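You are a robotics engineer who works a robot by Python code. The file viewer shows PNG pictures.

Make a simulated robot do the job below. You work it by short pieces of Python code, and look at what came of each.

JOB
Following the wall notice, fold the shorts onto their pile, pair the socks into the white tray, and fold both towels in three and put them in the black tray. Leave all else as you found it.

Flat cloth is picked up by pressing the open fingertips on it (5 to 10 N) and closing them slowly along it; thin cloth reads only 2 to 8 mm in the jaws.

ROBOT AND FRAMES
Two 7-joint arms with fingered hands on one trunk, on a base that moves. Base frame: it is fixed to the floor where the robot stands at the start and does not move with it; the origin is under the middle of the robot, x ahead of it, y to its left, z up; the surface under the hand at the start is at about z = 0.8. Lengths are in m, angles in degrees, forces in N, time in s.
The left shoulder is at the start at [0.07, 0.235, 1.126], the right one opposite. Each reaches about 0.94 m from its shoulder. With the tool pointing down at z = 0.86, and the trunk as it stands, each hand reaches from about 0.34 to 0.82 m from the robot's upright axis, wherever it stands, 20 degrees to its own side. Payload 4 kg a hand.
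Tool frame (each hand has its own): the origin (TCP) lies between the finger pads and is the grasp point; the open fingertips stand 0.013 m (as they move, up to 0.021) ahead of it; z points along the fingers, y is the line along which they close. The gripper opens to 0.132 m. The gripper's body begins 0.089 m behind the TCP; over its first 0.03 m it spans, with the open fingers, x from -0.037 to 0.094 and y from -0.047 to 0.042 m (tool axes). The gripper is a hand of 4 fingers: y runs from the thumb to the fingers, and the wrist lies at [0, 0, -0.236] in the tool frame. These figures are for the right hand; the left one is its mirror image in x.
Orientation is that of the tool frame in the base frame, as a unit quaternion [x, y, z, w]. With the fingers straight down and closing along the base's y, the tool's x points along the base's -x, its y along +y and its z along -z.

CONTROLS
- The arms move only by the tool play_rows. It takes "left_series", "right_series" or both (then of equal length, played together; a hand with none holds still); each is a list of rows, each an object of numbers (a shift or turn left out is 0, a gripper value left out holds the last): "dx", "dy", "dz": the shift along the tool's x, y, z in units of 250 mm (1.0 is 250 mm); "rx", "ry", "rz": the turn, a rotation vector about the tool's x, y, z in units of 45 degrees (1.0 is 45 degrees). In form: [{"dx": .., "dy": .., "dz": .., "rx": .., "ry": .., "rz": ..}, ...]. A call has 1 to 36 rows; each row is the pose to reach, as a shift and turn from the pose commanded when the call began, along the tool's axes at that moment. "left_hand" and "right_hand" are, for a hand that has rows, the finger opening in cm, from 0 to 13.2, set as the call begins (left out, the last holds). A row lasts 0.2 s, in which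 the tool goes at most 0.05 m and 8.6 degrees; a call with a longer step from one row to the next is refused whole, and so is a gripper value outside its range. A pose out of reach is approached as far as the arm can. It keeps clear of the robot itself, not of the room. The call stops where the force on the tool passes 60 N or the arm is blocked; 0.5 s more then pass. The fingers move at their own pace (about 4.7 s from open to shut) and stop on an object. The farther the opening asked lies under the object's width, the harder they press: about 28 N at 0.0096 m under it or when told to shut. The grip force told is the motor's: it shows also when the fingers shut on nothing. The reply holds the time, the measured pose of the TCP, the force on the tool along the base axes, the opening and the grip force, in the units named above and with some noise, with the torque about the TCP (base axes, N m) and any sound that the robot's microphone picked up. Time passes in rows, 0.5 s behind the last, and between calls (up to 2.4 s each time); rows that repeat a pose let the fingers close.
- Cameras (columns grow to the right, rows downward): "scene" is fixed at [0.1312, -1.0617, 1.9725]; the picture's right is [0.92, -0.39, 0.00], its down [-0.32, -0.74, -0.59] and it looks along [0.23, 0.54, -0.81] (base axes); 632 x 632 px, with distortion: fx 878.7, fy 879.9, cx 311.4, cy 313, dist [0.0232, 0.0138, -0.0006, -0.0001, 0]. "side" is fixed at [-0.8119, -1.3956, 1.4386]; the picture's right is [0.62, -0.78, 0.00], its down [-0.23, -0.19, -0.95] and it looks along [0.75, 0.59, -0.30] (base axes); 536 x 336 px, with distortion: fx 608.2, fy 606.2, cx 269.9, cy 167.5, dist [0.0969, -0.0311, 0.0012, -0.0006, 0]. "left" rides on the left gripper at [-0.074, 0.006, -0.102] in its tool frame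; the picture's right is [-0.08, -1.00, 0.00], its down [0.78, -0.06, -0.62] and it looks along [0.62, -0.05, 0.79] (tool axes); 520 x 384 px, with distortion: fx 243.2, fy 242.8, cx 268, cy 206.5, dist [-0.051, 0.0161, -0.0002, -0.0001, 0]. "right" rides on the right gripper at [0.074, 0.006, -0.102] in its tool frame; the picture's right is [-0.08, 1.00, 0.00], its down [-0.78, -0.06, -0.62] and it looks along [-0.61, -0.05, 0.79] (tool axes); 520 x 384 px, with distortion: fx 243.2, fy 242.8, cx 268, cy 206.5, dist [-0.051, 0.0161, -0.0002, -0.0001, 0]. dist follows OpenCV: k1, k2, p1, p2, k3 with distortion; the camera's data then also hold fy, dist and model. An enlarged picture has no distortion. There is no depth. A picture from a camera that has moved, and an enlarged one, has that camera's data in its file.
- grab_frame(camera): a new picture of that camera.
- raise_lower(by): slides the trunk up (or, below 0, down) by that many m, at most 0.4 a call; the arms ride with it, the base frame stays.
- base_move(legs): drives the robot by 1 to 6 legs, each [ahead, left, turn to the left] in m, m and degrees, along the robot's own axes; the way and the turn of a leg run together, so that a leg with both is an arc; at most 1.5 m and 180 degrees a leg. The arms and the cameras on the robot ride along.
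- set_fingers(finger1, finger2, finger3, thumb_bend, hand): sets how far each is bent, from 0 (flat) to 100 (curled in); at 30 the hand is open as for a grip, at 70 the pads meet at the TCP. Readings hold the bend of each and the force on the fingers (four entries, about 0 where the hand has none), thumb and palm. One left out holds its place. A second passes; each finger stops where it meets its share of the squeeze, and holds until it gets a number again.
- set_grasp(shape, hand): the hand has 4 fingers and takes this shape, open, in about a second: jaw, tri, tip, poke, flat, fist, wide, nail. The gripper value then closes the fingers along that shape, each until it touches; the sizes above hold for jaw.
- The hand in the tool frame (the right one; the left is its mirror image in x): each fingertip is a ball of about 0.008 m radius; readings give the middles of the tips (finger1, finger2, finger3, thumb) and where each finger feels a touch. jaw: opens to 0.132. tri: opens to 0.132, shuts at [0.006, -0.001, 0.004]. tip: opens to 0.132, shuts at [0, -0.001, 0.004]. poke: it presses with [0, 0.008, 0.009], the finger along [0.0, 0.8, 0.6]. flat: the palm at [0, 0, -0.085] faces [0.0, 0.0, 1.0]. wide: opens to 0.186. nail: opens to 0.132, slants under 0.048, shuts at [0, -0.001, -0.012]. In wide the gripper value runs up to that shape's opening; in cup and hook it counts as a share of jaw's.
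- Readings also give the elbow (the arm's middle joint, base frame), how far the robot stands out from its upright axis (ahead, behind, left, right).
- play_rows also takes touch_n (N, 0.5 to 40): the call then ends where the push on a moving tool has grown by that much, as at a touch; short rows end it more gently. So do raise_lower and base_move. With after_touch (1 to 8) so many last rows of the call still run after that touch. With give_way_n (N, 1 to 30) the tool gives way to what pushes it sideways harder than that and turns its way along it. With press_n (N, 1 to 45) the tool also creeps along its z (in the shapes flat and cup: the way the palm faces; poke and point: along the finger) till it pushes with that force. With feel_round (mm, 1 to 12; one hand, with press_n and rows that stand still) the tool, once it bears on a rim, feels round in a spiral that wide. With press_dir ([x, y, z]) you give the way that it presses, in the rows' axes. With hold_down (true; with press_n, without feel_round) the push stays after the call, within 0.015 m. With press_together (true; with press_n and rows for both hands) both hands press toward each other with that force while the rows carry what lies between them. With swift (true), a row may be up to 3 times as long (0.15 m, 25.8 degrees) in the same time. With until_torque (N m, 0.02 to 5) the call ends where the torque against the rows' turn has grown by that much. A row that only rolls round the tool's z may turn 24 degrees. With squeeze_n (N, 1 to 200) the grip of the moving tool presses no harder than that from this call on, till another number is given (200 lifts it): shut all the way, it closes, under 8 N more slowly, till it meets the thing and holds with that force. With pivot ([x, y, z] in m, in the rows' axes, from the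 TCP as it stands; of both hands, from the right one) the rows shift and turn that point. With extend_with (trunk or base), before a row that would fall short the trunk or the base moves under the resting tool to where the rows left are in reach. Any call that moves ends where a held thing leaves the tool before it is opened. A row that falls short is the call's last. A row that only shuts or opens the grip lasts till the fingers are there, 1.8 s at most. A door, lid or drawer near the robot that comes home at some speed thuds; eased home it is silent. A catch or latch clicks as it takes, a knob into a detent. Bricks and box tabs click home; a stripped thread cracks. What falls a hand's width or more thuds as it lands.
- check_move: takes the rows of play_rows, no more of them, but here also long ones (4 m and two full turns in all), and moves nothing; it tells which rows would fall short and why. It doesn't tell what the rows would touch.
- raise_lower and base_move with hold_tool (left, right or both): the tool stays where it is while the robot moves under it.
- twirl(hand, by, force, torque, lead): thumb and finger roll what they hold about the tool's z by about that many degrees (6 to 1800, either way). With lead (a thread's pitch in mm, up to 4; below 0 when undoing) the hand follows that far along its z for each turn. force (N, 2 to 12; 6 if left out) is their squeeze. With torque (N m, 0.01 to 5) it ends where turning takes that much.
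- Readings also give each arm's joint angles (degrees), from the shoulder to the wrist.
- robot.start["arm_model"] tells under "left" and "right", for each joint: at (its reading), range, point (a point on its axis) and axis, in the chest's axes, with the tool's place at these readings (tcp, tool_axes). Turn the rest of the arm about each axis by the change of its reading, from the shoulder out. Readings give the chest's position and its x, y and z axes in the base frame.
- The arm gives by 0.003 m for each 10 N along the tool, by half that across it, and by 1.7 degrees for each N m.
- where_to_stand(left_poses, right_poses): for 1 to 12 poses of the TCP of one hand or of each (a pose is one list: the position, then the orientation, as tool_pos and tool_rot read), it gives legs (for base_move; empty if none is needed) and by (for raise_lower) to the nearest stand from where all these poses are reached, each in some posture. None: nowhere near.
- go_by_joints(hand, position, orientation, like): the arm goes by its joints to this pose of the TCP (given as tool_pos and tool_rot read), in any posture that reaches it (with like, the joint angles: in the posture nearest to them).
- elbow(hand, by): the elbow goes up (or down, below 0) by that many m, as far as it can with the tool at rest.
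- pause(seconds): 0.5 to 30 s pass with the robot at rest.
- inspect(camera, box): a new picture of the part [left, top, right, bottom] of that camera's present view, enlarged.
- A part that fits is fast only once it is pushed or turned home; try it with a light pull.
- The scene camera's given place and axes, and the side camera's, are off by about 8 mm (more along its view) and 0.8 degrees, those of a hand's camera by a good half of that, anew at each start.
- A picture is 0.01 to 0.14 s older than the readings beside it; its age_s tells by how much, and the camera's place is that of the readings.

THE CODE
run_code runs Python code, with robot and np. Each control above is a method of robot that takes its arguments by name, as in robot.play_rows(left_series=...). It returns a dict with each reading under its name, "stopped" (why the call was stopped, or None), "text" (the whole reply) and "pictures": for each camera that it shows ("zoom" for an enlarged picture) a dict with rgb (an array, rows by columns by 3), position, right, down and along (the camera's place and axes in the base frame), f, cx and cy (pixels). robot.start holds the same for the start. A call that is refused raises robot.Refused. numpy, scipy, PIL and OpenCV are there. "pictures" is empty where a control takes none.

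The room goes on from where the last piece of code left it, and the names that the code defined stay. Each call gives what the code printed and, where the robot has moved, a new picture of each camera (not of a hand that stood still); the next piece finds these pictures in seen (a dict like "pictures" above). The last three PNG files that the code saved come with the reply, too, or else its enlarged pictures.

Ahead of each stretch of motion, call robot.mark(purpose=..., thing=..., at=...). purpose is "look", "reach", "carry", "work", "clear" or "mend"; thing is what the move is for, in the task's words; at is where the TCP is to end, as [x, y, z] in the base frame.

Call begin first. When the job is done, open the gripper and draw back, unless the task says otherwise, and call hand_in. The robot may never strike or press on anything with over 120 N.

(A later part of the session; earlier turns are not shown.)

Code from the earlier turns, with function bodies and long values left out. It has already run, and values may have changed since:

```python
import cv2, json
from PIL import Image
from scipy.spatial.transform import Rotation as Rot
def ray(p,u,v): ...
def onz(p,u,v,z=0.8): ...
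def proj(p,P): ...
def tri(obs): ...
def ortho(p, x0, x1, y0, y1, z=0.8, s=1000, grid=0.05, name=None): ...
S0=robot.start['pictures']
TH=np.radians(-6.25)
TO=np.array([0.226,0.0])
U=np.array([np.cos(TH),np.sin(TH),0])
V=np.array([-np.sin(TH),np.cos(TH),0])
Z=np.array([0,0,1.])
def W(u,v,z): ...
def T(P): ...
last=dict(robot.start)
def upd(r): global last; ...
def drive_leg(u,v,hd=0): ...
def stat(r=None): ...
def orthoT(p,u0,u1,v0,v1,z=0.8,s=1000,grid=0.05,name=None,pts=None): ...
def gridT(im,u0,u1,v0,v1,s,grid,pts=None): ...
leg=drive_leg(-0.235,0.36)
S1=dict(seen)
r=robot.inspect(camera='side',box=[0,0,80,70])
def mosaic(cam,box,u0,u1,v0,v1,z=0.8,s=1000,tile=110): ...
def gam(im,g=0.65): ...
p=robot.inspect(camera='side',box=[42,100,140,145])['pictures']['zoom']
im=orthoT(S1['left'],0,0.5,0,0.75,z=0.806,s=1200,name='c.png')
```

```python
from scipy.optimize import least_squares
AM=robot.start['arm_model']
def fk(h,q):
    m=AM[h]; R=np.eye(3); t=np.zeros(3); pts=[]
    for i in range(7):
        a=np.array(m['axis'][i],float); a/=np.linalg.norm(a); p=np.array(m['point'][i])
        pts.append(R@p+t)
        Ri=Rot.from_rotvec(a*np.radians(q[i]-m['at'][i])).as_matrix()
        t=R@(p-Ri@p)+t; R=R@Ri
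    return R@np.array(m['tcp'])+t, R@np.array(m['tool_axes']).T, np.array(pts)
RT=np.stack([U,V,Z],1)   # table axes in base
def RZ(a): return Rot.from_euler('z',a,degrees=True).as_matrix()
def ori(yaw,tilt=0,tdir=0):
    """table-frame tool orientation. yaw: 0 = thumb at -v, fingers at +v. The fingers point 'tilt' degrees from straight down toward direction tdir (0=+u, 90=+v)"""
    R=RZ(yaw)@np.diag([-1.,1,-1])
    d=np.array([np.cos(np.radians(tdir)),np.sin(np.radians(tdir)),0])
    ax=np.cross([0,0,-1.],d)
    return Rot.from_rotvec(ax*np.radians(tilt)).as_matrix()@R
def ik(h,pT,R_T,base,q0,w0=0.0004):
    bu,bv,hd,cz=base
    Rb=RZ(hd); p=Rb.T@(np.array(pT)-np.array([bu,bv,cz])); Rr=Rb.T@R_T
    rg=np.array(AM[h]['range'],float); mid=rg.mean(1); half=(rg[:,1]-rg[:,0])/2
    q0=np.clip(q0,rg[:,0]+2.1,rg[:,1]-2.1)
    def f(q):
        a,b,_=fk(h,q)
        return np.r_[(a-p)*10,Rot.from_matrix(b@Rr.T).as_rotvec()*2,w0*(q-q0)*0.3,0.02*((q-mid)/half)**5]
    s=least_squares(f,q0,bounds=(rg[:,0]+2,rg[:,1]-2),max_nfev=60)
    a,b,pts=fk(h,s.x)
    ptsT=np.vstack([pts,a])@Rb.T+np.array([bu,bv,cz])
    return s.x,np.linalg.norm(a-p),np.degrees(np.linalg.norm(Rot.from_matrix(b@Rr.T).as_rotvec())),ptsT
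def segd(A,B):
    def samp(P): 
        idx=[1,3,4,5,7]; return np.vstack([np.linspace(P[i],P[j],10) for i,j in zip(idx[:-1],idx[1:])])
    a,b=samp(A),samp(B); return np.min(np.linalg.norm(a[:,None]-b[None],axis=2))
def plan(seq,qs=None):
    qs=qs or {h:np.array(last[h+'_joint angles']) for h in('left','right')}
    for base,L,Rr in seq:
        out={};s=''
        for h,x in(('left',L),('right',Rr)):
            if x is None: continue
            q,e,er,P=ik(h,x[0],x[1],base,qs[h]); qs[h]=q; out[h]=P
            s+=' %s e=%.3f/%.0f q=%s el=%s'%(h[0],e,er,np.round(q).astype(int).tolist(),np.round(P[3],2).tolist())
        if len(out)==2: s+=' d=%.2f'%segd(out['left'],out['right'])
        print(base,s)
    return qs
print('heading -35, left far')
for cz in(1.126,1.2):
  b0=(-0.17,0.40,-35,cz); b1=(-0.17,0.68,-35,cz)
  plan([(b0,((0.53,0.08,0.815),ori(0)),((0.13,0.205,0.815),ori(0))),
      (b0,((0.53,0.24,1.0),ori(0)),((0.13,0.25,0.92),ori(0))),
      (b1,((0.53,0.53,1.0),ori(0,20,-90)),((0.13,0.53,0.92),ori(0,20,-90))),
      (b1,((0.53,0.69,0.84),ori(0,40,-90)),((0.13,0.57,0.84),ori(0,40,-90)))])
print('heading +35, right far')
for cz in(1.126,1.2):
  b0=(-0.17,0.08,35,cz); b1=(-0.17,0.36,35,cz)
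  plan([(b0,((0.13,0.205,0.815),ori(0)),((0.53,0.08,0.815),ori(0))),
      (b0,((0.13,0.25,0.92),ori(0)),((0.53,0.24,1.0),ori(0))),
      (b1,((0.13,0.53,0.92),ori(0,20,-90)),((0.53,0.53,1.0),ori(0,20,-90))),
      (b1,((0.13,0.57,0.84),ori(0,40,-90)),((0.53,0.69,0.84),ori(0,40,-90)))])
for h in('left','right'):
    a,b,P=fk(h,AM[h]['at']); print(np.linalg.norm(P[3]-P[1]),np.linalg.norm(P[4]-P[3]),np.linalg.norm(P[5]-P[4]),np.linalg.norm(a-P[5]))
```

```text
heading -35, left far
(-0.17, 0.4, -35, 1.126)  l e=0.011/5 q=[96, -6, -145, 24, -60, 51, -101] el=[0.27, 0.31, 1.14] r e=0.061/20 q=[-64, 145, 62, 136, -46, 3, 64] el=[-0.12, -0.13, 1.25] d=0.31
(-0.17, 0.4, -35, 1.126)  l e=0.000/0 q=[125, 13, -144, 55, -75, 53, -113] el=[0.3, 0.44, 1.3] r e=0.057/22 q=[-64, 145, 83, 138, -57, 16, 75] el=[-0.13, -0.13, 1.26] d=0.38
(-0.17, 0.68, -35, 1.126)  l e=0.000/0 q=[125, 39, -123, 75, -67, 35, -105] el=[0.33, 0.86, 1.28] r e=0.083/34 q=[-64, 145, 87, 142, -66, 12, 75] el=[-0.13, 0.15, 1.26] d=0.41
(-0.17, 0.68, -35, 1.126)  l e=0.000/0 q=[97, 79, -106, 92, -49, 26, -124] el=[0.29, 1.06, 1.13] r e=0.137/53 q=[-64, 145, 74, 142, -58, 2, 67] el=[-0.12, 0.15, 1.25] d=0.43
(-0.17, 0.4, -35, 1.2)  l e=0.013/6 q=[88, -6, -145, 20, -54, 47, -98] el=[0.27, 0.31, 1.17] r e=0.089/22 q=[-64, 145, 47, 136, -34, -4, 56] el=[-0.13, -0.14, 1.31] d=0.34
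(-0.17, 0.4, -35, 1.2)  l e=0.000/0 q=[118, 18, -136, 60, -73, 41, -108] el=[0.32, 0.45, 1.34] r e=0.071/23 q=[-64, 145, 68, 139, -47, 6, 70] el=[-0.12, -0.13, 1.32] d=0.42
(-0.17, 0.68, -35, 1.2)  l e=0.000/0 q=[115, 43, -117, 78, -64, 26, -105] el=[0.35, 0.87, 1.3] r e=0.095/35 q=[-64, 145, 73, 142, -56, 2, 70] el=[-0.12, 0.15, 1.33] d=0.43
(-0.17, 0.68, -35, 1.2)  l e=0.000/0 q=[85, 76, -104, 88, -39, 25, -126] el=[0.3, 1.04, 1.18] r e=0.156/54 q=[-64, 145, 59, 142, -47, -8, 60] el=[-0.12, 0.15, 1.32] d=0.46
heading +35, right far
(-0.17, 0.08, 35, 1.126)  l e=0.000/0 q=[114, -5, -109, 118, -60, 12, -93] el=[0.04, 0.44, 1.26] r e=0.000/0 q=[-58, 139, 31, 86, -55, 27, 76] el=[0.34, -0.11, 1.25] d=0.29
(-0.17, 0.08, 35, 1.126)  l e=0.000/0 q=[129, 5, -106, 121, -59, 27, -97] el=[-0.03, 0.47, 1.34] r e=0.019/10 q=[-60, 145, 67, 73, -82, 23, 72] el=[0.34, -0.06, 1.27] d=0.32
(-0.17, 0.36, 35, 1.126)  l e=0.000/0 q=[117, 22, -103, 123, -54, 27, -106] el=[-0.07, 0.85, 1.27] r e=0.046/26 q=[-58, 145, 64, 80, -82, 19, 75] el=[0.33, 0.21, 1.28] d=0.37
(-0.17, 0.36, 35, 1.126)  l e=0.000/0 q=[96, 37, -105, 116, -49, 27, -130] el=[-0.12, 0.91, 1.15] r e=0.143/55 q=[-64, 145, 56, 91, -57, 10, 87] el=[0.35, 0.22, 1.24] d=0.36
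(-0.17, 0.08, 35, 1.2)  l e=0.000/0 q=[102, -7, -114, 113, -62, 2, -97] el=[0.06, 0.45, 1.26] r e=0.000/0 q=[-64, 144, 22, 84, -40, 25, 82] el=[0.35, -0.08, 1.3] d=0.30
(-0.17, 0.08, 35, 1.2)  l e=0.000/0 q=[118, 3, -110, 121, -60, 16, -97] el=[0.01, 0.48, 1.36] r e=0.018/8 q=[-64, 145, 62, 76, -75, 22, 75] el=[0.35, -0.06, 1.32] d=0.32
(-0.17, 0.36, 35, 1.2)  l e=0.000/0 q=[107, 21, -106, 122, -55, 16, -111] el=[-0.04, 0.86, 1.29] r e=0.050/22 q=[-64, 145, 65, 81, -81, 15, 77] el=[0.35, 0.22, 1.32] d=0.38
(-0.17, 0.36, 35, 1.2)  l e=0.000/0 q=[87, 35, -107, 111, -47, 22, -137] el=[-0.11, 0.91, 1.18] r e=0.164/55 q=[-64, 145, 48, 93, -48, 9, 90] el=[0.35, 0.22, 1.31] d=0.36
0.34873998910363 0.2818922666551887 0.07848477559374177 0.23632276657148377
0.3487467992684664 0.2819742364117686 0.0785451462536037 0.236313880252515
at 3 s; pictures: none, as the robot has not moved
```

```python
_A={h:np.array(AM[h]['axis'])/np.linalg.norm(AM[h]['axis'],axis=1)[:,None] for h in AM}
_P={h:np.array(AM[h]['point']) for h in AM}
_K={h:[np.array([[0,-a[2],a[1]],[a[2],0,-a[0]],[-a[1],a[0],0]]) for a in _A[h]] for h in AM}
_RG={h:np.array(AM[h]['range'],float) for h in AM}
def fkj(h,q):
    m=AM[h]; R=np.eye(3); t=np.zeros(3); pts=np.zeros((7,3)); ax=np.zeros((7,3))
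    d=np.radians(np.array(q)-m['at']); s=np.sin(d); c=1-np.cos(d)
    for i in range(7):
        p=_P[h][i]; pts[i]=R@p+t; ax[i]=R@_A[h][i]; K=_K[h][i]
        Ri=np.eye(3)+s[i]*K+c[i]*K@K
        t=R@(p-Ri@p)+t; R=R@Ri
    tcp=R@np.array(m['tcp'])+t
    J=np.vstack([np.cross(ax,tcp-pts).T,ax.T])
    return tcp,R@np.array(m['tool_axes']).T,pts,J
def margin(h,q): return float(np.min(np.minimum(q-_RG[h][:,0],_RG[h][:,1]-q)))
def ik(h,pT,R_T,base,q0,it=40,ns=1.0):
    bu,bv,hd,cz=base
    Rb=RZ(hd); p=Rb.T@(np.array(pT)-np.array([bu,bv,cz])); Rr=Rb.T@R_T
    rg=_RG[h]; q=np.clip(np.array(q0,float),rg[:,0]+1,rg[:,1]-1)
    for k in range(it):
        a,b,pts,J=fkj(h,q)
        e=np.r_[p-a,0.3*Rot.from_matrix(Rr@b.T).as_rotvec()]; J=J*np.array([1,1,1,.3,.3,.3])[:,None]
        g=np.exp(-(q-rg[:,0])/12)-np.exp(-(rg[:,1]-q)/12)
        w=np.ones(7)
        for _ in range(2):
            Jw=J*w; Ji=Jw.T@np.linalg.inv(Jw@Jw.T+1e-4*np.eye(6))
            dq=np.degrees(Ji@e)+(ns*8*(np.eye(7)-Ji@Jw)@(g*w) if k<it-6 else 0)
            bad=((q<=rg[:,0]+1.01)&(dq<0))|((q>=rg[:,1]-1.01)&(dq>0))
            if not bad.any(): break
            w[bad]=0
        dq*=w; mx=np.abs(dq).max()
        if mx>15: dq*=15/mx
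        q=np.clip(q+dq,rg[:,0]+1,rg[:,1]-1)
    a,b,pts,J=fkj(h,q)
    ptsT=np.vstack([pts,a])@Rb.T+np.array([bu,bv,cz])
    return q,np.linalg.norm(a-p),np.degrees(np.linalg.norm(Rot.from_matrix(b@Rr.T).as_rotvec())),ptsT
rng=np.random.default_rng(0)
def ikall(h,pT,R_T,base,n=14):
    sol=[]
    for i in range(n):
        q,e,er,P=ik(h,pT,R_T,base,rng.uniform(_RG[h][:,0],_RG[h][:,1]),it=70)
        if e<0.002 and er<1 and not any(np.abs(q-s[0]).max()<25 for s in sol): sol.append((q,P))
    return sol
import time; t0=time.time()
for h,p in(('right',(0.4,-0.2,0.81)),('right',(0.4,0.0,0.81)),('right',(0.6,-0.2,0.81)),('right',(0.6,0.0,0.81)),('left',(0.5,0.2,0.81))):
    for cz in(1.126,1.3):
        print(h,p,cz)
        for q,P in ikall(h,p,ori(0),(0,0,0,cz)): print('   ',np.round(q).astype(int),round(margin(h,q)),np.round(P[3],2))
print(time.time()-t0)
```

```text
right (0.4, -0.2, 0.81) 1.126
    [-55 143  45 131 -56   7  84] 4 [ 0.32 -0.43  1.27]
right (0.4, -0.2, 0.81) 1.3
    [  -7    3   -8  117    6 -110  -87] 5 [ 0.06 -0.25  0.95]
    [  85   41 -120  114  -60  -16   70] 24 [ 0.35 -0.44  1.26]
right (0.4, 0.0, 0.81) 1.126
    [ 114    8 -117  116  -59   12  106] 25 [ 0.39 -0.25  1.26]
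right (0.4, 0.0, 0.81) 1.3
    [  86    6 -120  100  -61   -9   93] 23 [ 0.41 -0.24  1.26]
    [   4   -2  -37  105    4 -109  -57] 6 [ 0.12 -0.21  0.96]
right (0.6, -0.2, 0.81) 1.126
    [ 109   25 -125   83  -65   21   57] 19 [ 0.38 -0.36  1.22]
right (0.6, -0.2, 0.81) 1.3
    [  81   24 -109   66  -66    1   43] 18 [ 0.39 -0.35  1.24]
    [ 97 -22 146  73  39  19 123] 1 [ 0.4  -0.12  1.31]
    [  27   -4    6   75  -30 -103  -65] 12 [ 0.25 -0.21  1.01]
right (0.6, 0.0, 0.81) 1.126
    [ 106   -1 -123   68  -64   27   71] 20 [ 0.4  -0.2   1.21]
right (0.6, 0.0, 0.81) 1.3
    [ 33 -13 -14  61 -23 -97 -47] 10 [ 0.28 -0.15  1.04]
    [ 38 -13 -10  53 -53 -95 -21] 10 [ 0.3  -0.15  1.06]
    [  75   -4 -100   41  -73   -3   46] 11 [ 0.4  -0.18  1.21]
left (0.5, 0.2, 0.81) 1.126
    [ -64  146   53  109  -63   13 -109] 1 [0.35 0.41 1.24]
    [ 114   35 -125  109  -65   12 -109] 19 [0.35 0.41 1.23]
left (0.5, 0.2, 0.81) 1.3
    [   9   -5    2   99  -17 -109  105] 6 [0.15 0.21 0.96]
    [  85   34 -116   94  -62   -6 -120] 22 [0.37 0.41 1.26]
    [   9    3  -10   99   13 -109   88] 6 [0.15 0.25 0.96]
8.463027238845825
at 3 s; pictures: none, as the robot has not moved
```

```python
QG={'left':np.array([114,25,-125,90,-65,20,-109.]),'right':np.array([109,25,-125,83,-65,21,57.])}
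def plan(seq,qs=None,verbose=True):
    qs=dict(qs or QG); worst=99; dmin=9
    for base,L,Rr in seq:
        out={};s=''
        for h,x in(('left',L),('right',Rr)):
            if x is None: continue
            q,e,er,P=ik(h,x[0],x[1],base,qs[h]); qs[h]=q; out[h]=P
            m=margin(h,q) if e<0.002 and er<1 else -e*1000-er
            worst=min(worst,m)
            s+=' %s m=%.0f q=%s el=%s'%(h[0],m,np.round(q).astype(int).tolist(),np.round(P[3],2).tolist())
        if len(out)==2: d=segd(out['left'],out['right']); dmin=min(d,dmin); s+=' d=%.2f'%d
        if verbose: print(base,s)
    return worst,dmin
def foldseq(far,b0,b1,tilt=35):
    B=[((0.53,0.08,0.815),ori(0)),((0.53,0.24,1.0),ori(0)),((0.53,0.24+b1[1]-b0[1],1.0),ori(0)),((0.53,0.69,0.84),ori(0,tilt,-90))]
    A=[((0.13,0.205,0.815),ori(0)),((0.13,0.25,0.92),ori(0)),((0.13,0.25+b1[1]-b0[1],0.92),ori(0)),((0.13,0.57,0.84),ori(0,tilt,-90))]
    return [(b,)+((x,y) if far=='left' else (y,x)) for b,x,y in zip((b0,b0,b1,b1),B,A)]
res=[]
for far,hds,vs in(('left',(-15,-30,-45),(0.3,0.4,0.5,0.6)),('right',(15,30,45),(-0.1,0.0,0.1,0.2))):
    for hd in hds:
        for v0 in vs:
            for u0 in(-0.15,-0.21):
                for cz in(1.126,1.22):
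                    b0=(u0,v0,hd,cz);b1=(u0,v0+0.28,hd,cz)
                    w,d=plan(foldseq(far,b0,b1),verbose=False); res.append((round(w),round(d,2),far,b0))
res.sort(reverse=True)
for x in res[:20]: print(x)
```

```text
(-45, np.float64(0.14), 'left', (-0.15, 0.3, -15, 1.126))
(-46, np.float64(0.18), 'left', (-0.15, 0.4, -30, 1.126))
(-52, np.float64(0.2), 'left', (-0.15, 0.4, -30, 1.22))
(-54, np.float64(0.14), 'left', (-0.15, 0.3, -15, 1.22))
(-55, np.float64(0.19), 'left', (-0.15, 0.5, -45, 1.126))
(-56, np.float64(0.18), 'right', (-0.21, 0.2, 45, 1.126))
(-59, np.float64(0.23), 'left', (-0.15, 0.5, -45, 1.22))
(-65, np.float64(0.21), 'right', (-0.15, 0.1, 45, 1.22))
(-66, np.float64(0.2), 'left', (-0.15, 0.4, -15, 1.126))
(-68, np.float64(0.2), 'right', (-0.21, 0.2, 45, 1.22))
(-69, np.float64(0.18), 'right', (-0.15, 0.2, 45, 1.22))
(-71, np.float64(0.17), 'left', (-0.15, 0.4, -45, 1.126))
(-75, np.float64(0.2), 'left', (-0.15, 0.4, -15, 1.22))
(-79, np.float64(0.2), 'left', (-0.15, 0.4, -45, 1.22))
(-79, np.float64(0.18), 'left', (-0.21, 0.4, -45, 1.126))
(-84, np.float64(0.18), 'left', (-0.21, 0.4, -45, 1.22))
(-86, np.float64(0.17), 'left', (-0.15, 0.3, -30, 1.126))
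(-88, np.float64(0.14), 'left', (-0.21, 0.3, -30, 1.126))
(-90, np.float64(0.2), 'right', (-0.15, 0.2, 30, 1.22))
(-90, np.float64(0.19), 'left', (-0.21, 0.4, -30, 1.126))
at 3 s; pictures: none, as the robot has not moved
```

```python
plan(foldseq('left',(-0.15,0.4,-30,1.126),(-0.15,0.68,-30,1.126)))
plan(foldseq('right',(-0.21,0.1,35,1.126),(-0.21,0.38,35,1.126)))
# map of tilts reachable for right hand at typical places
for h,p in(('right',(0.4,-0.15,0.84)),('right',(0.65,-0.15,0.84)),('right',(0.5,0.0,0.84))):
  for cz in(1.05,1.126,1.25):
    s=''
    for td in(0,45,90,135,180,-135,-90,-45):
        best=0
        q=QG[h]
        for t in(0,15,30,45,60,75):
            q,e,er,P=ik(h,p,ori(0,t,td),(0,0,0,cz),q)
            if e<0.002 and er<1: best=t
            else: break
        s+=' %d:%d'%(td,best)
    print(h,p,cz,s)
```

```text
(-0.15, 0.4, -30, 1.126)  l m=-46 q=[100, -10, -146, 34, -51, 55, -89] el=[0.28, 0.33, 1.16] r m=15 q=[116, 11, -115, 129, -59, 8, 85] el=[0.05, -0.03, 1.27] d=0.21
(-0.15, 0.4, -30, 1.126)  l m=5 q=[124, 6, -142, 53, -74, 55, -111] el=[0.3, 0.44, 1.3] r m=15 q=[132, 9, -106, 129, -56, 26, 93] el=[0.01, 0.01, 1.35] d=0.26
(-0.15, 0.68, -30, 1.126)  l m=5 q=[124, 6, -142, 53, -74, 55, -112] el=[0.3, 0.72, 1.3] r m=15 q=[132, 9, -107, 129, -55, 27, 93] el=[0.01, 0.29, 1.36] d=0.26
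(-0.15, 0.68, -30, 1.126)  l m=32 q=[105, 70, -115, 94, -49, 24, -119] el=[0.31, 1.05, 1.15] r m=-36 q=[120, -22, -105, 116, -83, 21, 100] el=[0.11, 0.45, 1.28] d=0.18
(-0.21, 0.1, 35, 1.126)  l m=12 q=[114, -11, -110, 108, -59, 16, -96] el=[0.02, 0.44, 1.26] r m=13 q=[110, 46, -129, 71, -71, 21, 59] el=[0.32, -0.1, 1.2] d=0.27
(-0.21, 0.1, 35, 1.126)  l m=22 q=[130, -1, -108, 112, -57, 30, -99] el=[-0.05, 0.46, 1.34] r m=-33 q=[114, 8, -146, 29, -83, 57, 43] el=[0.26, 0.11, 1.25] d=0.20
(-0.21, 0.38, 35, 1.126)  l m=22 q=[131, -1, -109, 112, -55, 30, -99] el=[-0.05, 0.74, 1.35] r m=-33 q=[114, 8, -146, 29, -83, 57, 43] el=[0.26, 0.39, 1.25] d=0.20
(-0.21, 0.38, 35, 1.126)  l m=33 q=[105, 26, -114, 111, -40, 28, -122] el=[-0.11, 0.9, 1.2] r m=-183 q=[98, -14, -146, 26, -83, 56, 60] el=[0.19, 0.5, 1.15] d=0.18
right (0.4, -0.15, 0.84) 1.05  0:15 45:15 90:75 135:75 180:45 -135:45 -90:45 -45:45
right (0.4, -0.15, 0.84) 1.126  0:15 45:15 90:75 135:75 180:45 -135:45 -90:45 -45:45
right (0.4, -0.15, 0.84) 1.25  0:30 45:75 90:75 135:75 180:45 -135:45 -90:45 -45:45
right (0.65, -0.15, 0.84) 1.05  0:75 45:75 90:75 135:15 180:0 -135:0 -90:15 -45:60
right (0.65, -0.15, 0.84) 1.126  0:75 45:75 90:75 135:15 180:0 -135:0 -90:15 -45:60
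right (0.65, -0.15, 0.84) 1.25  0:75 45:75 90:75 135:15 180:0 -135:0 -90:15 -45:60
right (0.5, 0.0, 0.84) 1.05  0:60 45:75 90:75 135:75 180:30 -135:15 -90:15 -45:30
right (0.5, 0.0, 0.84) 1.126  0:45 45:75 90:75 135:75 180:30 -135:15 -90:15 -45:30
right (0.5, 0.0, 0.84) 1.25  0:45 45:75 90:75 135:75 180:30 -135:15 -90:15 -45:30
at 3 s; pictures: none, as the robot has not moved
```

```python
def best_stand(poses,us,vs,hds,czs,qs=None,top=8,dmin=0.17):
    res=[]
    for u in us:
        for v in vs:
            for hd in hds:
                for cz in czs:
                    b=(u,v,hd,cz); w,d=plan([(b,L,R) for L,R in poses],qs=qs,verbose=False)
                    res.append((round(w,1),round(float(d),2),tuple(round(float(x),3) for x in b)))
    res=[r for r in res if r[1]>=dmin]; res.sort(reverse=True)
    for x in res[:top]: print(x)
    return res
print('start'); _=best_stand([(((0.53,0.08,0.815),ori(0)),((0.13,0.205,0.815),ori(0)))],(-0.15,-0.19),(0.2,0.25,0.3,0.35,0.4),(-15,-25,-35,-45),(1.126,1.2))
print('end'); _=best_stand([(((0.53,0.69,0.84),ori(0,35,-90)),((0.13,0.57,0.84),ori(0,30,-90)))],(-0.15,-0.19),(0.65,0.7,0.75,0.8,0.85),(-15,-25,-35,-45),(1.126,1.2))
```

```text
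start
(14.3, 0.2, (-0.15, 0.3, -35.0, 1.126))
(14.3, 0.17, (-0.15, 0.25, -25.0, 1.126))
(13.5, 0.22, (-0.15, 0.35, -45.0, 1.126))
(12.2, 0.2, (-0.15, 0.3, -35.0, 1.2))
(11.9, 0.21, (-0.15, 0.4, -45.0, 1.2))
(11.6, 0.22, (-0.15, 0.35, -45.0, 1.2))
(11.6, 0.21, (-0.15, 0.4, -45.0, 1.126))
(10.8, 0.18, (-0.19, 0.35, -45.0, 1.126))
end
(16.2, 0.32, (-0.19, 0.85, -25.0, 1.126))
(15.6, 0.3, (-0.19, 0.8, -15.0, 1.126))
(14.2, 0.3, (-0.19, 0.8, -15.0, 1.2))
(13.9, 0.33, (-0.15, 0.85, -25.0, 1.2))
(13.9, 0.31, (-0.15, 0.8, -15.0, 1.2))
(13.4, 0.33, (-0.19, 0.85, -25.0, 1.2))
(12.8, 0.32, (-0.19, 0.85, -15.0, 1.2))
(12.7, 0.33, (-0.15, 0.85, -25.0, 1.126))
at 3 s; pictures: none, as the robot has not moved
```

```python
def fs(b0,d1,d2,tA=20,tB=35):
    b1=(b0[0],b0[1]+d1,b0[2],b0[3]); b2=(b0[0],b0[1]+d1+d2,b0[2],b0[3])
    return [(b0,((0.53,0.08,0.87),ori(0)),((0.135,0.205,0.87),ori(0))),
      (b0,((0.53,0.08,0.815),ori(0)),((0.135,0.205,0.815),ori(0))),
      (b0,((0.53,0.20,1.01),ori(0)),((0.135,0.27,0.93),ori(0))),
      (b1,((0.53,0.20+d1,1.01),ori(0)),((0.135,0.27+d1,0.93),ori(0))),
      (b2,((0.53,0.20+d1+d2,1.01),ori(0)),((0.135,0.27+d1,0.93),ori(0))),
      (b2,((0.53,0.69,0.84),ori(0,tB,-90)),((0.135,0.57,0.84),ori(0,tA,-90)))]
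res=[]
for u in(-0.15,-0.18):
  for v,hd in((0.28,-25),(0.3,-30),(0.33,-35),(0.36,-35),(0.36,-40),(0.4,-45)):
    for cz in(1.126,1.2):
        b=(u,v,hd,cz); w,d=plan(fs(b,0.23,0.17),verbose=False); res.append((round(w),round(d,2),b))
res.sort(reverse=True); print(*res[:8],sep='\n')
plan(fs(res[0][2],0.23,0.17))
# trunk extent
for uv in[(40,185),(88,172),(106,120),(106,75)]:
    o,rr=ray(S0['side'],*uv); print(uv,[np.round(o+rr*(y-o[1])/rr[1],3) for y in(-0.16,)])
```

```text
(5, np.float64(0.21), (-0.15, 0.4, -45, 1.126))
(5, np.float64(0.2), (-0.15, 0.36, -40, 1.126))
(5, np.float64(0.19), (-0.15, 0.33, -35, 1.126))
(5, np.float64(0.16), (-0.15, 0.28, -25, 1.126))
(4, np.float64(0.2), (-0.15, 0.4, -45, 1.2))
(4, np.float64(0.18), (-0.15, 0.3, -30, 1.126))
(2, np.float64(0.2), (-0.15, 0.36, -40, 1.2))
(2, np.float64(0.19), (-0.15, 0.33, -35, 1.2))
(-0.15, 0.4, -45, 1.126)  l m=8 q=[106, 8, -139, 38, -71, 46, -104] el=[0.33, 0.3, 1.2] r m=22 q=[123, -1, -108, 118, -57, 21, 75] el=[-0.03, 0.01, 1.31] d=0.21
(-0.15, 0.4, -45, 1.126)  l m=12 q=[100, 9, -135, 37, -69, 40, -104] el=[0.33, 0.3, 1.17] r m=19 q=[116, -4, -113, 117, -57, 13, 74] el=[-0.01, 0.0, 1.27] d=0.21
(-0.15, 0.4, -45, 1.126)  l m=5 q=[131, 25, -141, 67, -79, 45, -106] el=[0.34, 0.43, 1.32] r m=17 q=[133, -6, -100, 116, -55, 31, 84] el=[-0.04, 0.06, 1.35] d=0.22
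(-0.15, 0.63, -45, 1.126)  l m=5 q=[131, 25, -141, 67, -79, 45, -106] el=[0.34, 0.66, 1.32] r m=16 q=[133, -7, -101, 117, -54, 31, 84] el=[-0.04, 0.29, 1.36] d=0.22
(-0.15, 0.8, -45, 1.126)  l m=5 q=[131, 25, -141, 67, -79, 45, -106] el=[0.34, 0.83, 1.32] r m=27 q=[132, 11, -116, 116, -57, 30, 59] el=[-0.11, 0.37, 1.35] d=0.37
(-0.15, 0.8, -45, 1.126)  l m=32 q=[108, 81, -115, 101, -49, 15, -110] el=[0.36, 1.1, 1.14] r m=7 q=[126, -16, -113, 115, -66, 16, 81] el=[0.01, 0.49, 1.31] d=0.25
(40, 185) [array([-0.098, -0.16 ,  0.98 ])]
(88, 172) [array([ 0.029, -0.16 ,  0.979])]
(106, 120) [array([ 0.094, -0.16 ,  1.098])]
(106, 75) [array([ 0.105, -0.16 ,  1.208])]
at 3 s; pictures: none, as the robot has not moved
```

```python
p=robot.grab_frame(camera='side')['pictures']['side']
im=cv2.resize(gam(p['rgb'],0.45),None,fx=2,fy=2,interpolation=cv2.INTER_CUBIC)
for (u,v) in((0.05,0.97),(0.68,0.97),(0.05,-0.85),(0.68,-0.85)):
    a=proj(p,[W(u,v,0),W(u,v,0.76)])*2
    cv2.line(im,tuple(a[0].astype(int)),tuple(a[1].astype(int)),(0,255,0),1)
Image.fromarray(im).save('a.png')
z=robot.inspect(camera='side',box=[0,140,240,336])['pictures']['zoom']
Image.fromarray(cv2.resize(gam(z['rgb'],0.35),None,fx=1.5,fy=1.5)).save('b.png')
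p=robot.grab_frame(camera='scene')['pictures']['scene']
Image.fromarray(gridT(gam(orthoT(p,-0.7,0.2,-0.2,0.9,z=0.2,s=700),0.5),-0.7,0.2,-0.2,0.9,700,0.1)).save('c.png')
```

```text
at 3 s; pictures: a.png, b.png, c.png
```

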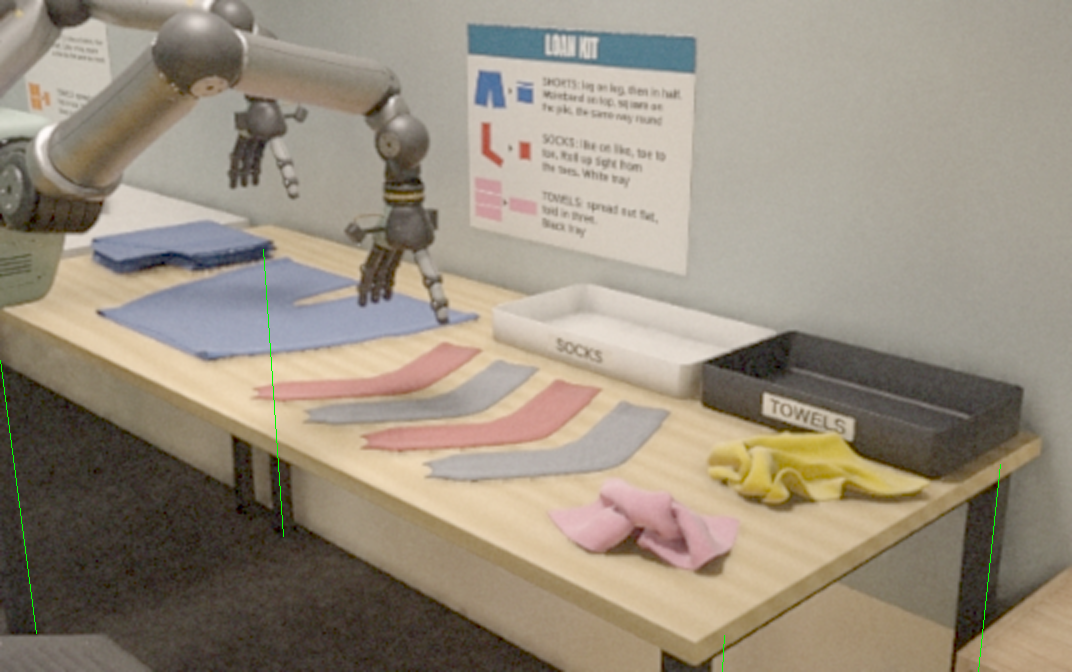

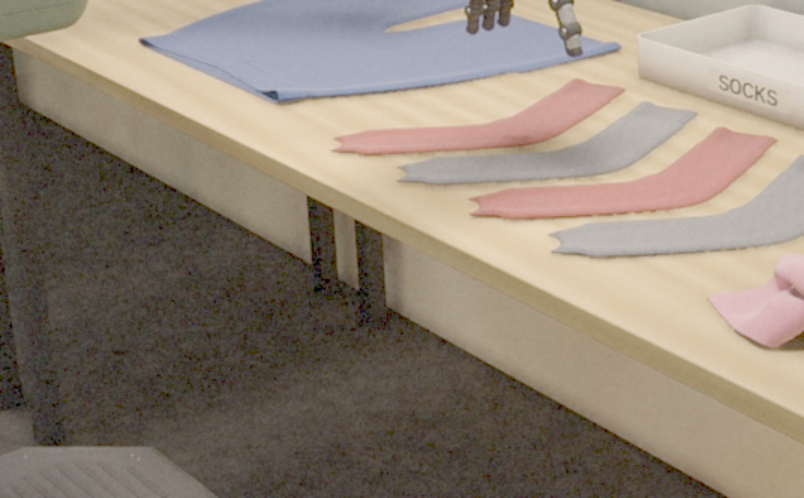

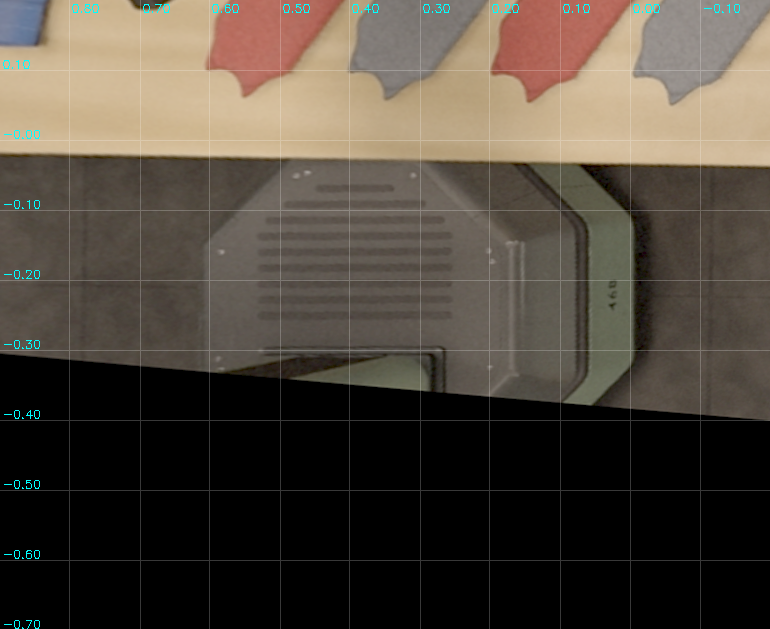

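```python
def cur(h):
    return T(last[h+'_tool_pos']), RT.T@Rot.from_quat(last[h+'_tool_rot']).as_matrix()
def curbase():
    x,y,hd=last['robot x, y, heading']; c=T(last['chest position']); ax=last['chest axes']
    return (c[0],c[1],hd-np.degrees(TH),c[2])
def curq(): return {h:np.array(last[h+'_joint angles']) for h in('left','right')}
def Wpose(p,R): return list(map(float,W(*p)))+list(map(float,Rot.from_matrix(RT@R).as_quat()))
def torows(h,poses,start=None):
    p0,R0=start or cur(h); rows=[]
    for p,R in poses:
        d=R0.T@(np.array(p)-p0)/0.25; r=np.degrees(Rot.from_matrix(R0.T@R).as_rotvec())/45
        rows.append(dict(zip(('dx','dy','dz','rx','ry','rz'),map(float,np.r_[d,r]))))
    return rows
from scipy.interpolate import PchipInterpolator, CubicSpline
from scipy.spatial.transform import Slerp
def mkcurve(h,wps,vmax,wmax,start=None):
    P=[(start or cur(h))]+[(np.array(p,float),R) for p,R in wps]
    c=[0]
    for (a,Ra),(b,Rb) in zip(P[:-1],P[1:]):
        c.append(c[-1]+max(np.linalg.norm(a-b)/vmax,np.degrees(np.linalg.norm(Rot.from_matrix(Ra.T@Rb).as_rotvec()))/wmax,1e-3))
    return P,np.array(c)
def sample(P,c,ts):
    f=PchipInterpolator(c,np.array([p for p,_ in P])); s=Slerp(c,Rot.from_matrix(np.array([R for _,R in P])))
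    ts=np.clip(ts,0,c[-1]); return list(zip(f(ts),s(ts).as_matrix()))
def okstep(P0,poses):
    a,Ra=P0
    for b,Rb in poses:
        if np.linalg.norm(a-b)>0.049 or np.degrees(np.linalg.norm(Rot.from_matrix(Ra.T@Rb).as_rotvec()))>8.4: return False
        a,Ra=b,Rb
    return True
def build(L=None,R=None,v=0.04,w=7.5,n=None,sync=False,ease=0.35):
    cs={h:mkcurve(h,x,v,w) for h,x in(('left',L),('right',R)) if x}
    if sync and len(cs)==2:
        c=np.r_[0,np.cumsum(np.maximum(np.diff(cs['left'][1]),np.diff(cs['right'][1])))]
        cs={h:(cs[h][0],c) for h in cs}
    N=max(n or 1,int(np.ceil(max(c[-1] for _,c in cs.values()))))
    while True:
        s=np.arange(1,N+1)/N; s=s-ease*np.sin(2*np.pi*s)/(2*np.pi)
        out={h:sample(P,c,s*c[-1]) for h,(P,c) in cs.items()}
        if all(okstep(cs[h][0][0],out[h]) for h in out): return out
        N+=1
def play(out,gl=None,gr=None,hold=0,pre=0,check=False,**kw):
    out={h:[cur(h)]*pre+list(x)+[x[-1]]*hold for h,x in out.items()}
    N=len(next(iter(out.values())))
    if check:
        st=max(1,int(np.ceil(N/36)))
        return robot.check_move(**{h+'_series':torows(h,x[::-1][::st][::-1]) for h,x in out.items()})['text']
    k=int(np.ceil(N/36)); m=int(np.ceil(N/k))
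    for i in range(k):
        a={h+'_series':torows(h,x[i*m:(i+1)*m]) for h,x in out.items()}
        if gl is not None and 'left' in out: a['left_hand']=gl
        if gr is not None and 'right' in out: a['right_hand']=gr
        r=upd(robot.play_rows(**a,**kw))
        if r['stopped']: print('STOPPED',r['stopped']); break
    return r
def move(L=None,R=None,gl=None,gr=None,v=0.04,w=7.5,n=None,sync=False,hold=0,pre=0,check=False,ease=0.35,**kw):
    return play(build(L,R,v,w,n,sync,ease),gl,gr,hold,pre,check,**kw)
def mark(purpose,thing,p): robot.mark(purpose=purpose,thing=thing,at=[float(x) for x in W(*p)])
def fs2(b0,d1,d2,tA=30,tB=0):
    b1=(b0[0],b0[1]+d1,b0[2],b0[3]); b2=(b0[0],b0[1]+d1+d2,b0[2],b0[3])
    o=ori(180)
    return [(b0,((0.135,0.205,0.87),o),((0.53,0.08,0.87),ori(0))),
      (b0,((0.135,0.205,0.815),o),((0.53,0.08,0.815),ori(0))),
      (b0,((0.135,0.27,0.93),o),((0.53,0.19,1.0),ori(0))),
      (b1,((0.135,0.27+d1,0.93),o),((0.53,0.19+d1,1.0),ori(0))),
      (b2,((0.135,0.27+d1,0.93),o),((0.53,0.19+d1+d2,1.0),ori(0))),
      (b2,((0.135,0.57,0.84),ori(180,tA,-90)),((0.53,0.68,0.86),ori(0,tB,-90)))]
QG={'left':np.array([114,25,-125,90,-65,20,71.]),'right':np.array([109,25,-125,83,-65,21,57.])}
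res=[]
for u in(-0.13,-0.16):
  for v in (0.0,0.04,0.08,0.12):
   for hd in (25,32,40):
    for d2 in(0.17,0.22):
        b=(u,v,hd,1.126); w,d=plan(fs2(b,0.23,d2),verbose=False); res.append((round(w),round(d,2),b,d2))
res.sort(reverse=True); print(*res[:8],sep='\n')
plan(fs2(res[0][2],0.23,res[0][3]))
```

```text
(10, np.float64(0.17), (-0.13, 0.08, 32, 1.126), 0.17)
(9, np.float64(0.21), (-0.13, 0.0, 40, 1.126), 0.17)
(9, np.float64(0.19), (-0.13, 0.04, 32, 1.126), 0.17)
(9, np.float64(0.16), (-0.13, 0.0, 40, 1.126), 0.22)
(9, np.float64(0.15), (-0.13, 0.12, 25, 1.126), 0.17)
(9, np.float64(0.14), (-0.13, 0.04, 32, 1.126), 0.22)
(8, np.float64(0.18), (-0.13, 0.04, 40, 1.126), 0.17)
(8, np.float64(0.16), (-0.16, 0.08, 32, 1.126), 0.17)
(-0.13, 0.08, 32, 1.126)  l m=15 q=[125, 1, -106, 129, -57, 18, 97] el=[0.06, 0.45, 1.32] r m=12 q=[121, 45, -131, 91, -72, 21, 74] el=[0.37, -0.15, 1.25] d=0.30
(-0.13, 0.08, 32, 1.126)  l m=17 q=[118, -3, -111, 127, -56, 10, 96] el=[0.09, 0.44, 1.28] r m=14 q=[113, 46, -128, 90, -70, 16, 74] el=[0.38, -0.15, 1.21] d=0.30
(-0.13, 0.08, 32, 1.126)  l m=13 q=[133, 14, -107, 131, -57, 28, 87] el=[-0.01, 0.5, 1.36] r m=10 q=[131, 22, -137, 74, -74, 44, 74] el=[0.33, -0.03, 1.33] d=0.34
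(-0.13, 0.31, 32, 1.126)  l m=13 q=[134, 14, -108, 131, -56, 28, 88] el=[-0.01, 0.73, 1.36] r m=10 q=[131, 22, -137, 74, -74, 44, 74] el=[0.33, 0.2, 1.33] d=0.34
(-0.13, 0.48, 32, 1.126)  l m=12 q=[135, -11, -95, 119, -53, 31, 107] el=[0.05, 0.76, 1.36] r m=10 q=[131, 22, -137, 74, -74, 44, 74] el=[0.33, 0.37, 1.33] d=0.17
(-0.13, 0.48, 32, 1.126)  l m=13 q=[107, 21, -111, 131, -40, 9, 79] el=[0.02, 0.97, 1.21] r m=16 q=[111, 13, -130, 61, -68, 35, 80] el=[0.36, 0.45, 1.23] d=0.34
at 3 s; pictures: none, as the robot has not moved
```

```python
b0=(-0.14,0.05,34,1.126); bc=curbase(); print(bc)
def relto(p,R,bfrom,bto):
    Ra=RZ(bfrom[2]);Rb=RZ(bto[2])
    return Rb@Ra.T@(np.array(p)-[bfrom[0],bfrom[1],0])+[bto[0],bto[1],0], Rb@Ra.T@R
pB,RB=relto((0.53,0.08,0.98),ori(0),b0,bc)
qg,e,er,_=ik('right',pB,RB,bc,QG['right']); print(pB,np.round(qg),e,er)
q0=curq()['right']
for s in np.linspace(0,1,9):
    a,b,P,_=fkj('right',q0+(qg-q0)*s); print(round(s,2),np.round(a+[bc[0],bc[1],bc[3]],2),np.round(b[:,2],2),np.round(P[3]+[bc[0],bc[1],bc[3]],2))
print(move(R=[(pB,RB)],check=True))
```

```text
(np.float64(-0.2341363757912723), np.float64(0.351298302773196), np.float64(0.4500000000000002), np.float64(1.1258))
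[0.34082414 0.00601522 0.98      ] [ 134.   37. -137.   84.  -77.   35.   71.] 1.8619006149354548e-16 3.346230551670455e-14
0.0 [ 0.19 -0.18  0.96] [ 0.01 -0.01 -1.  ] [-0.1  -0.16  1.32]
0.12 [ 0.15 -0.21  0.92] [ 0.08  0.17 -0.98] [-0.16 -0.2   1.27]
0.25 [ 0.15 -0.19  0.87] [ 0.13  0.36 -0.92] [-0.17 -0.22  1.2 ]
0.38 [ 0.17 -0.13  0.83] [ 0.12  0.53 -0.84] [-0.15 -0.23  1.14]
0.5 [ 0.21 -0.05  0.81] [ 0.04  0.63 -0.78] [-0.09 -0.22  1.1 ]
0.62 [0.25 0.02 0.82] [-0.06  0.62 -0.78] [-0.02 -0.2   1.1 ]
0.75 [0.28 0.06 0.84] [-0.13  0.5  -0.85] [ 0.03 -0.17  1.15]
0.88 [0.31 0.05 0.89] [-0.11  0.28 -0.95] [ 0.06 -0.12  1.22]
1.0 [0.34 0.   0.98] [ 0.  0. -1.] [ 0.05 -0.08  1.31]
every row is in reach
right fingertips at the last pose, as now bent (base frame): [[0.594, 0.041, 0.976], [0.612, 0.026, 0.976], [0.629, 0.011, 0.976], [0.516, -0.088, 0.977]]
at 3 s; pictures: scene, side
```

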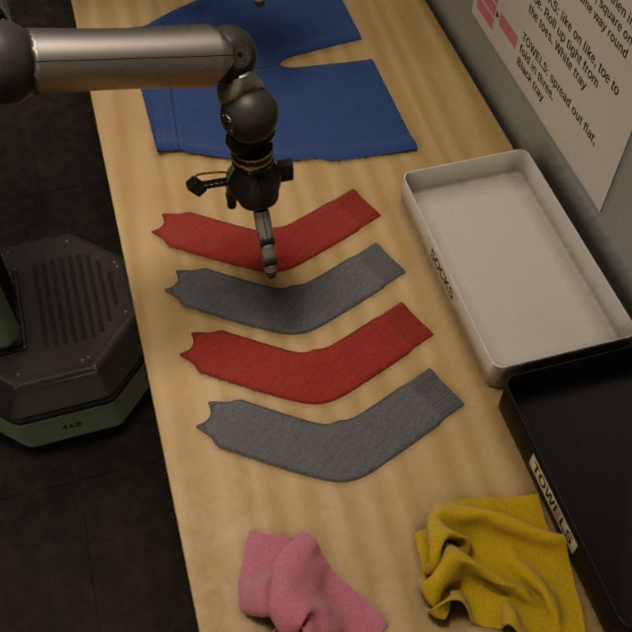

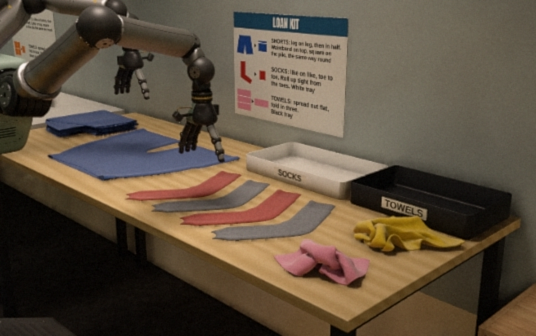

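```python
mark('reach','shorts',pB)
w=Wpose(pB,RB)
try:
    r=upd(robot.go_by_joints(hand='right',position=w[:3],orientation=w[3:],like=[float(x) for x in qg])); stat(r); print(r['text'][:300])
except robot.Refused as e: print('refused',e)
```

```text
t 9.5 stopped: None
left T [0.3247 0.3466 1.0412] F [0.0, -0.2, -0.2] gap 0.132 grip 0.0 J [134.9, -2.0, -122.8, 74.0, -70.8, 51.8, -108.3] ff [0.0, 0.0, 0.0, 0.0, 0.0, 0.0]
right T [0.3407 0.0064 0.9797] F [0.1, -0.1, -0.3] gap 0.132 grip 0.0 J [135.0, 37.4, -136.9, 85.3, -77.5, 35.3, 71.2] ff [0.0, 0.0, 0.0, 0.1, 0.0, 0.0]
robot T [-0.2396  0.35  ] hd 0.45 chest z 1.1255
time_s: 9.5
left_tool_pos: [0.5865, 0.3092, 1.0412]
left_tool_rot: [0.051, 0.999, -0.002, 0.002]
left_force: [0.0, -0.2, -0.2]
left_moment: [0.04, -0.01, 0.01]
left_finger_gap: 0.132
left_grip_force: 0.0
left_shape: jaw
left_bend: [30.0, 30.0, 30.0, 30.0]
left_finger forces: [0.0, 0.0, 0.0, 0.0, 0.0
at 10 s; pictures: scene, right, side
```

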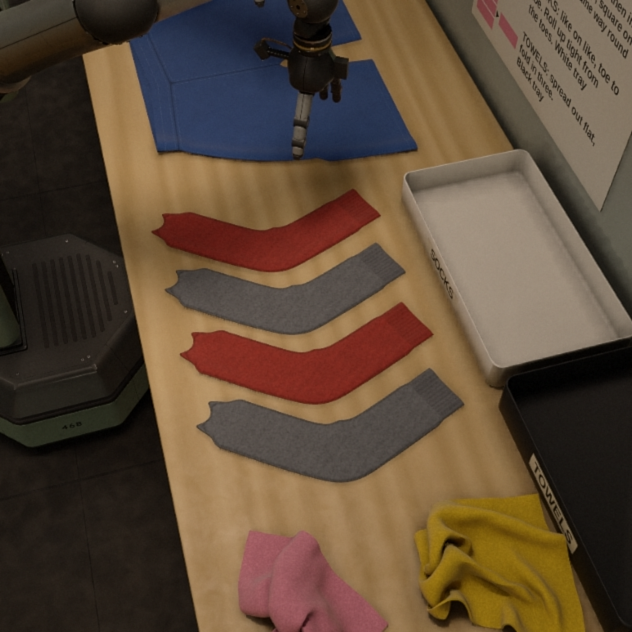

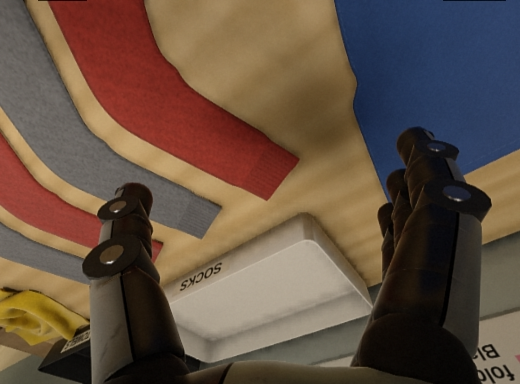

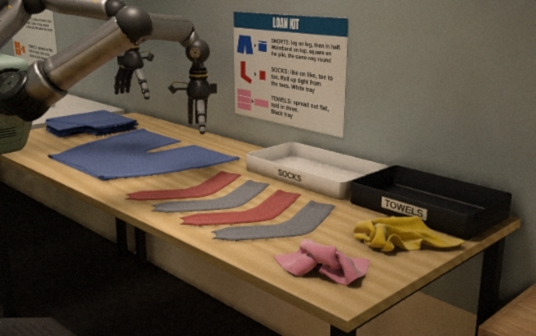

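```python
im=mosaic('scene',[110,0,480,500],0,0.65,-0.6,0.6,z=0.803,s=1100,tile=200)
Image.fromarray(gridT(gam(im,0.8),0,0.65,-0.6,0.6,1100,0.05)).save('a.png'); REF0=im
leg=drive_leg(b0[0],b0[1],b0[2]); print(leg)
mark('reach','shorts',(0.53,0.08,0.98))
r=upd(robot.base_move(legs=[leg])); stat(r)
```

```text
[0.006414469598876809, -0.3206005978152562, 33.55]
t 11.8 stopped: None
left T [0.3325 0.3561 1.0417] F [-0.1, 0.3, -0.2] gap 0.132 grip 0.1 J [134.9, -1.8, -122.8, 74.2, -70.8, 51.7, -108.3] ff [0.0, 0.0, 0.1, 0.0, 0.0, 0.1]
right T [0.5319 0.0796 0.9813] F [0.1, 0.2, 0.1] gap 0.132 grip 0.0 J [135.1, 37.3, -136.8, 85.3, -77.5, 35.4, 71.3] ff [0.1, 0.1, 0.0, 0.0, 0.0, 0.1]
robot T [-0.1422  0.0499] hd 33.15 chest z 1.1257
at 12 s; pictures: scene, right, left, side, a.png
```

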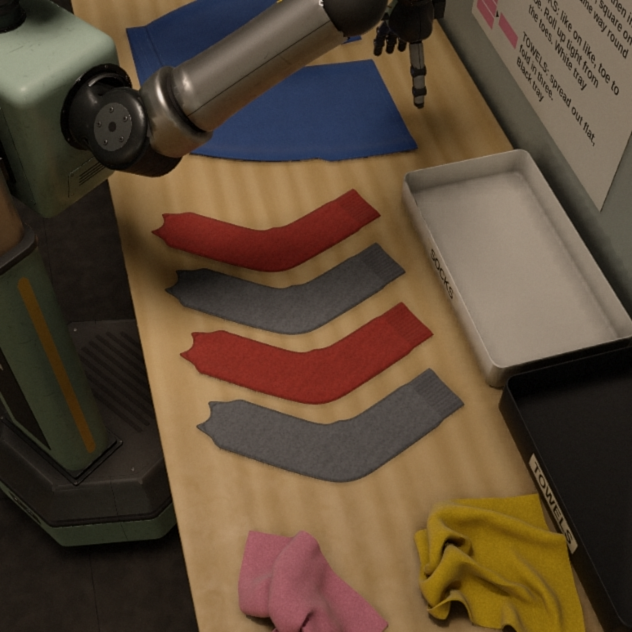

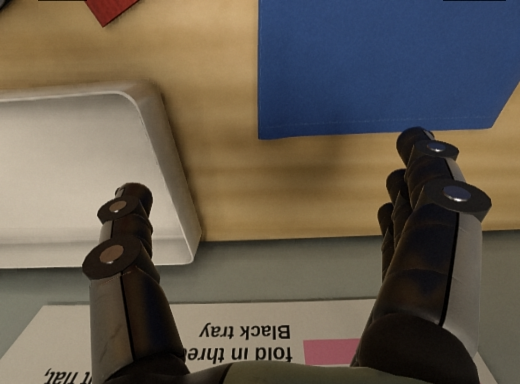

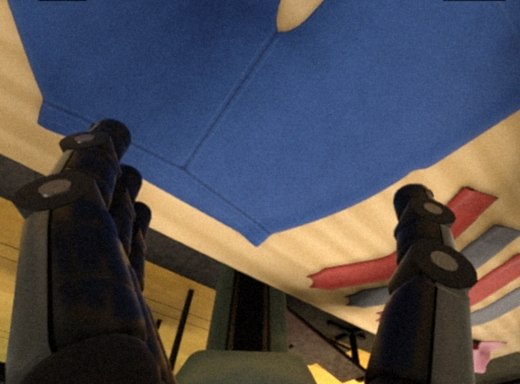

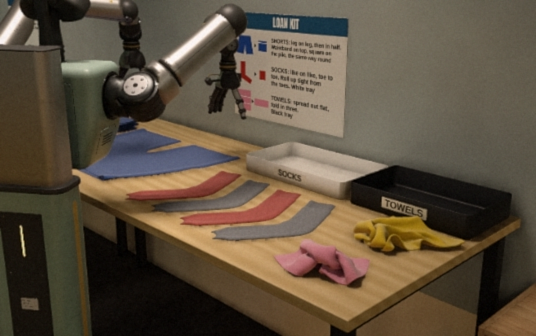

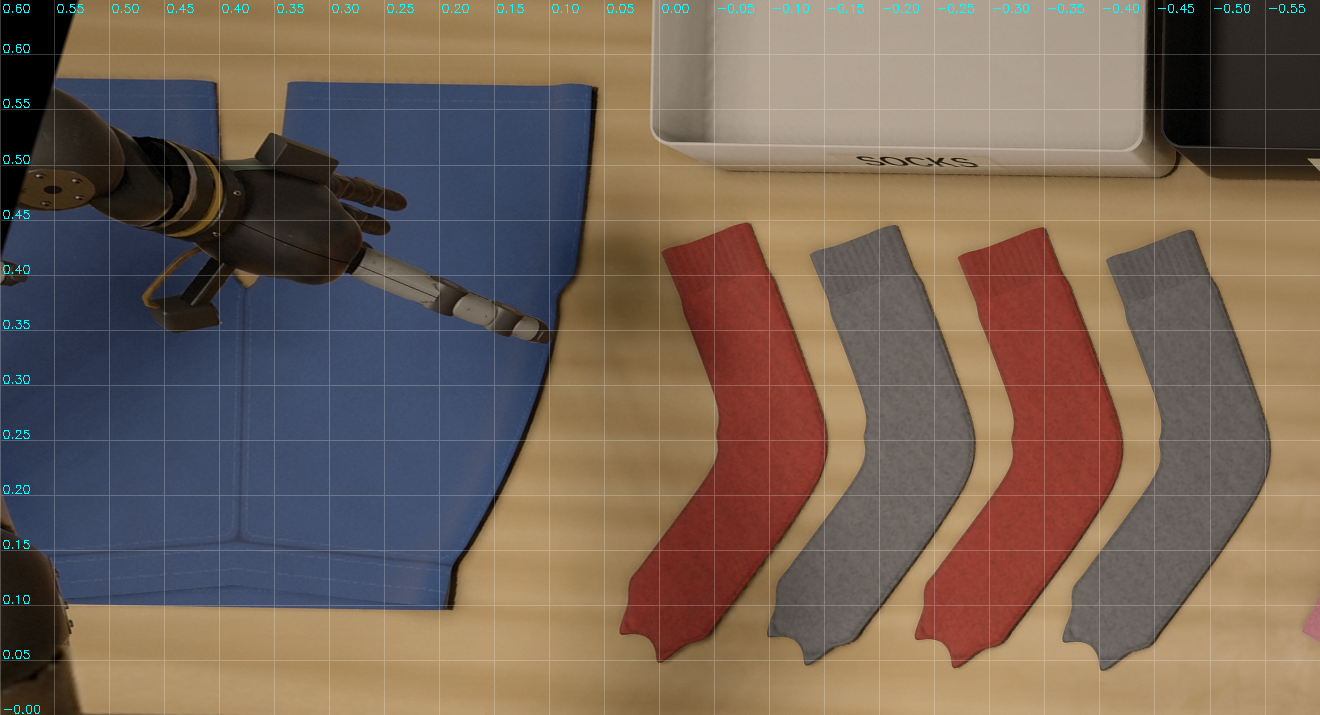

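```python
orthoT(seen['right'],0.42,0.65,-0.1,0.25,z=0.806,s=2000,grid=0.02,name='a.png')
L=[((0.19,0.25,0.97),ori(130)),((0.13,0.20,0.875),ori(180))]; R=[((0.53,0.075,0.875),ori(0))]
print(move(L,R,check=True))
mark('reach','shorts',(0.13,0.20,0.875))
r=move(L,R,gl=5.0,gr=4.0); stat(r)
print(r['left_fingertips'],r['right_fingertips'],r['left_bend'],r['right_bend'])
orthoT(robot.grab_frame(camera='left')['pictures']['left'],0.05,0.3,0.05,0.35,z=0.806,s=2500,grid=0.02,name='b.png');
orthoT(robot.grab_frame(camera='right')['pictures']['right'],0.45,0.65,-0.05,0.2,z=0.806,s=2500,grid=0.02,name='c.png');
```

```text
every row is in reach
left fingertips at the last pose, as now bent (base frame): [[0.345, 0.113, 0.87], [0.368, 0.11, 0.87], [0.391, 0.108, 0.87], [0.385, 0.259, 0.871]]
right fingertips at the last pose, as now bent (base frame): [[0.748, 0.091, 0.869], [0.77, 0.089, 0.869], [0.793, 0.086, 0.869], [0.754, -0.059, 0.87]]
t 17.7 stopped: None
left T [0.1294 0.1991 0.8754] F [-0.1, 0.1, 0.2] gap 0.0504 grip 0.0 J [116.7, 5.1, -98.8, 128.8, -68.3, 16.7, 91.4] ff [0.0, 0.0, 0.0, 0.0, 0.0, 0.0]
right T [0.5309 0.0732 0.874 ] F [0.0, 0.2, 0.0] gap 0.039 grip 0.0 J [123.3, 42.9, -133.3, 90.0, -70.7, 23.8, 75.5] ff [0.0, 0.0, 0.0, 0.1, 0.0, 0.1]
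robot T [-0.142   0.0496] hd 33.05 chest z 1.1261
[[-0.0227, 0.0333, 0.0052], [-0.0003, 0.0336, 0.0049], [0.0229, 0.0331, 0.0044], [-0.0007, -0.0348, 0.0039]] [[0.0224, 0.0282, 0.0051], [0.0001, 0.0283, 0.0047], [-0.0227, 0.0273, 0.0048], [-0.0002, -0.0299, 0.0042]] [55.0, 55.0, 55.0, 55.0] [58.0, 58.0, 58.0, 58.0]
at 18 s; pictures: scene, right, left, side, a.png, b.png, c.png
```

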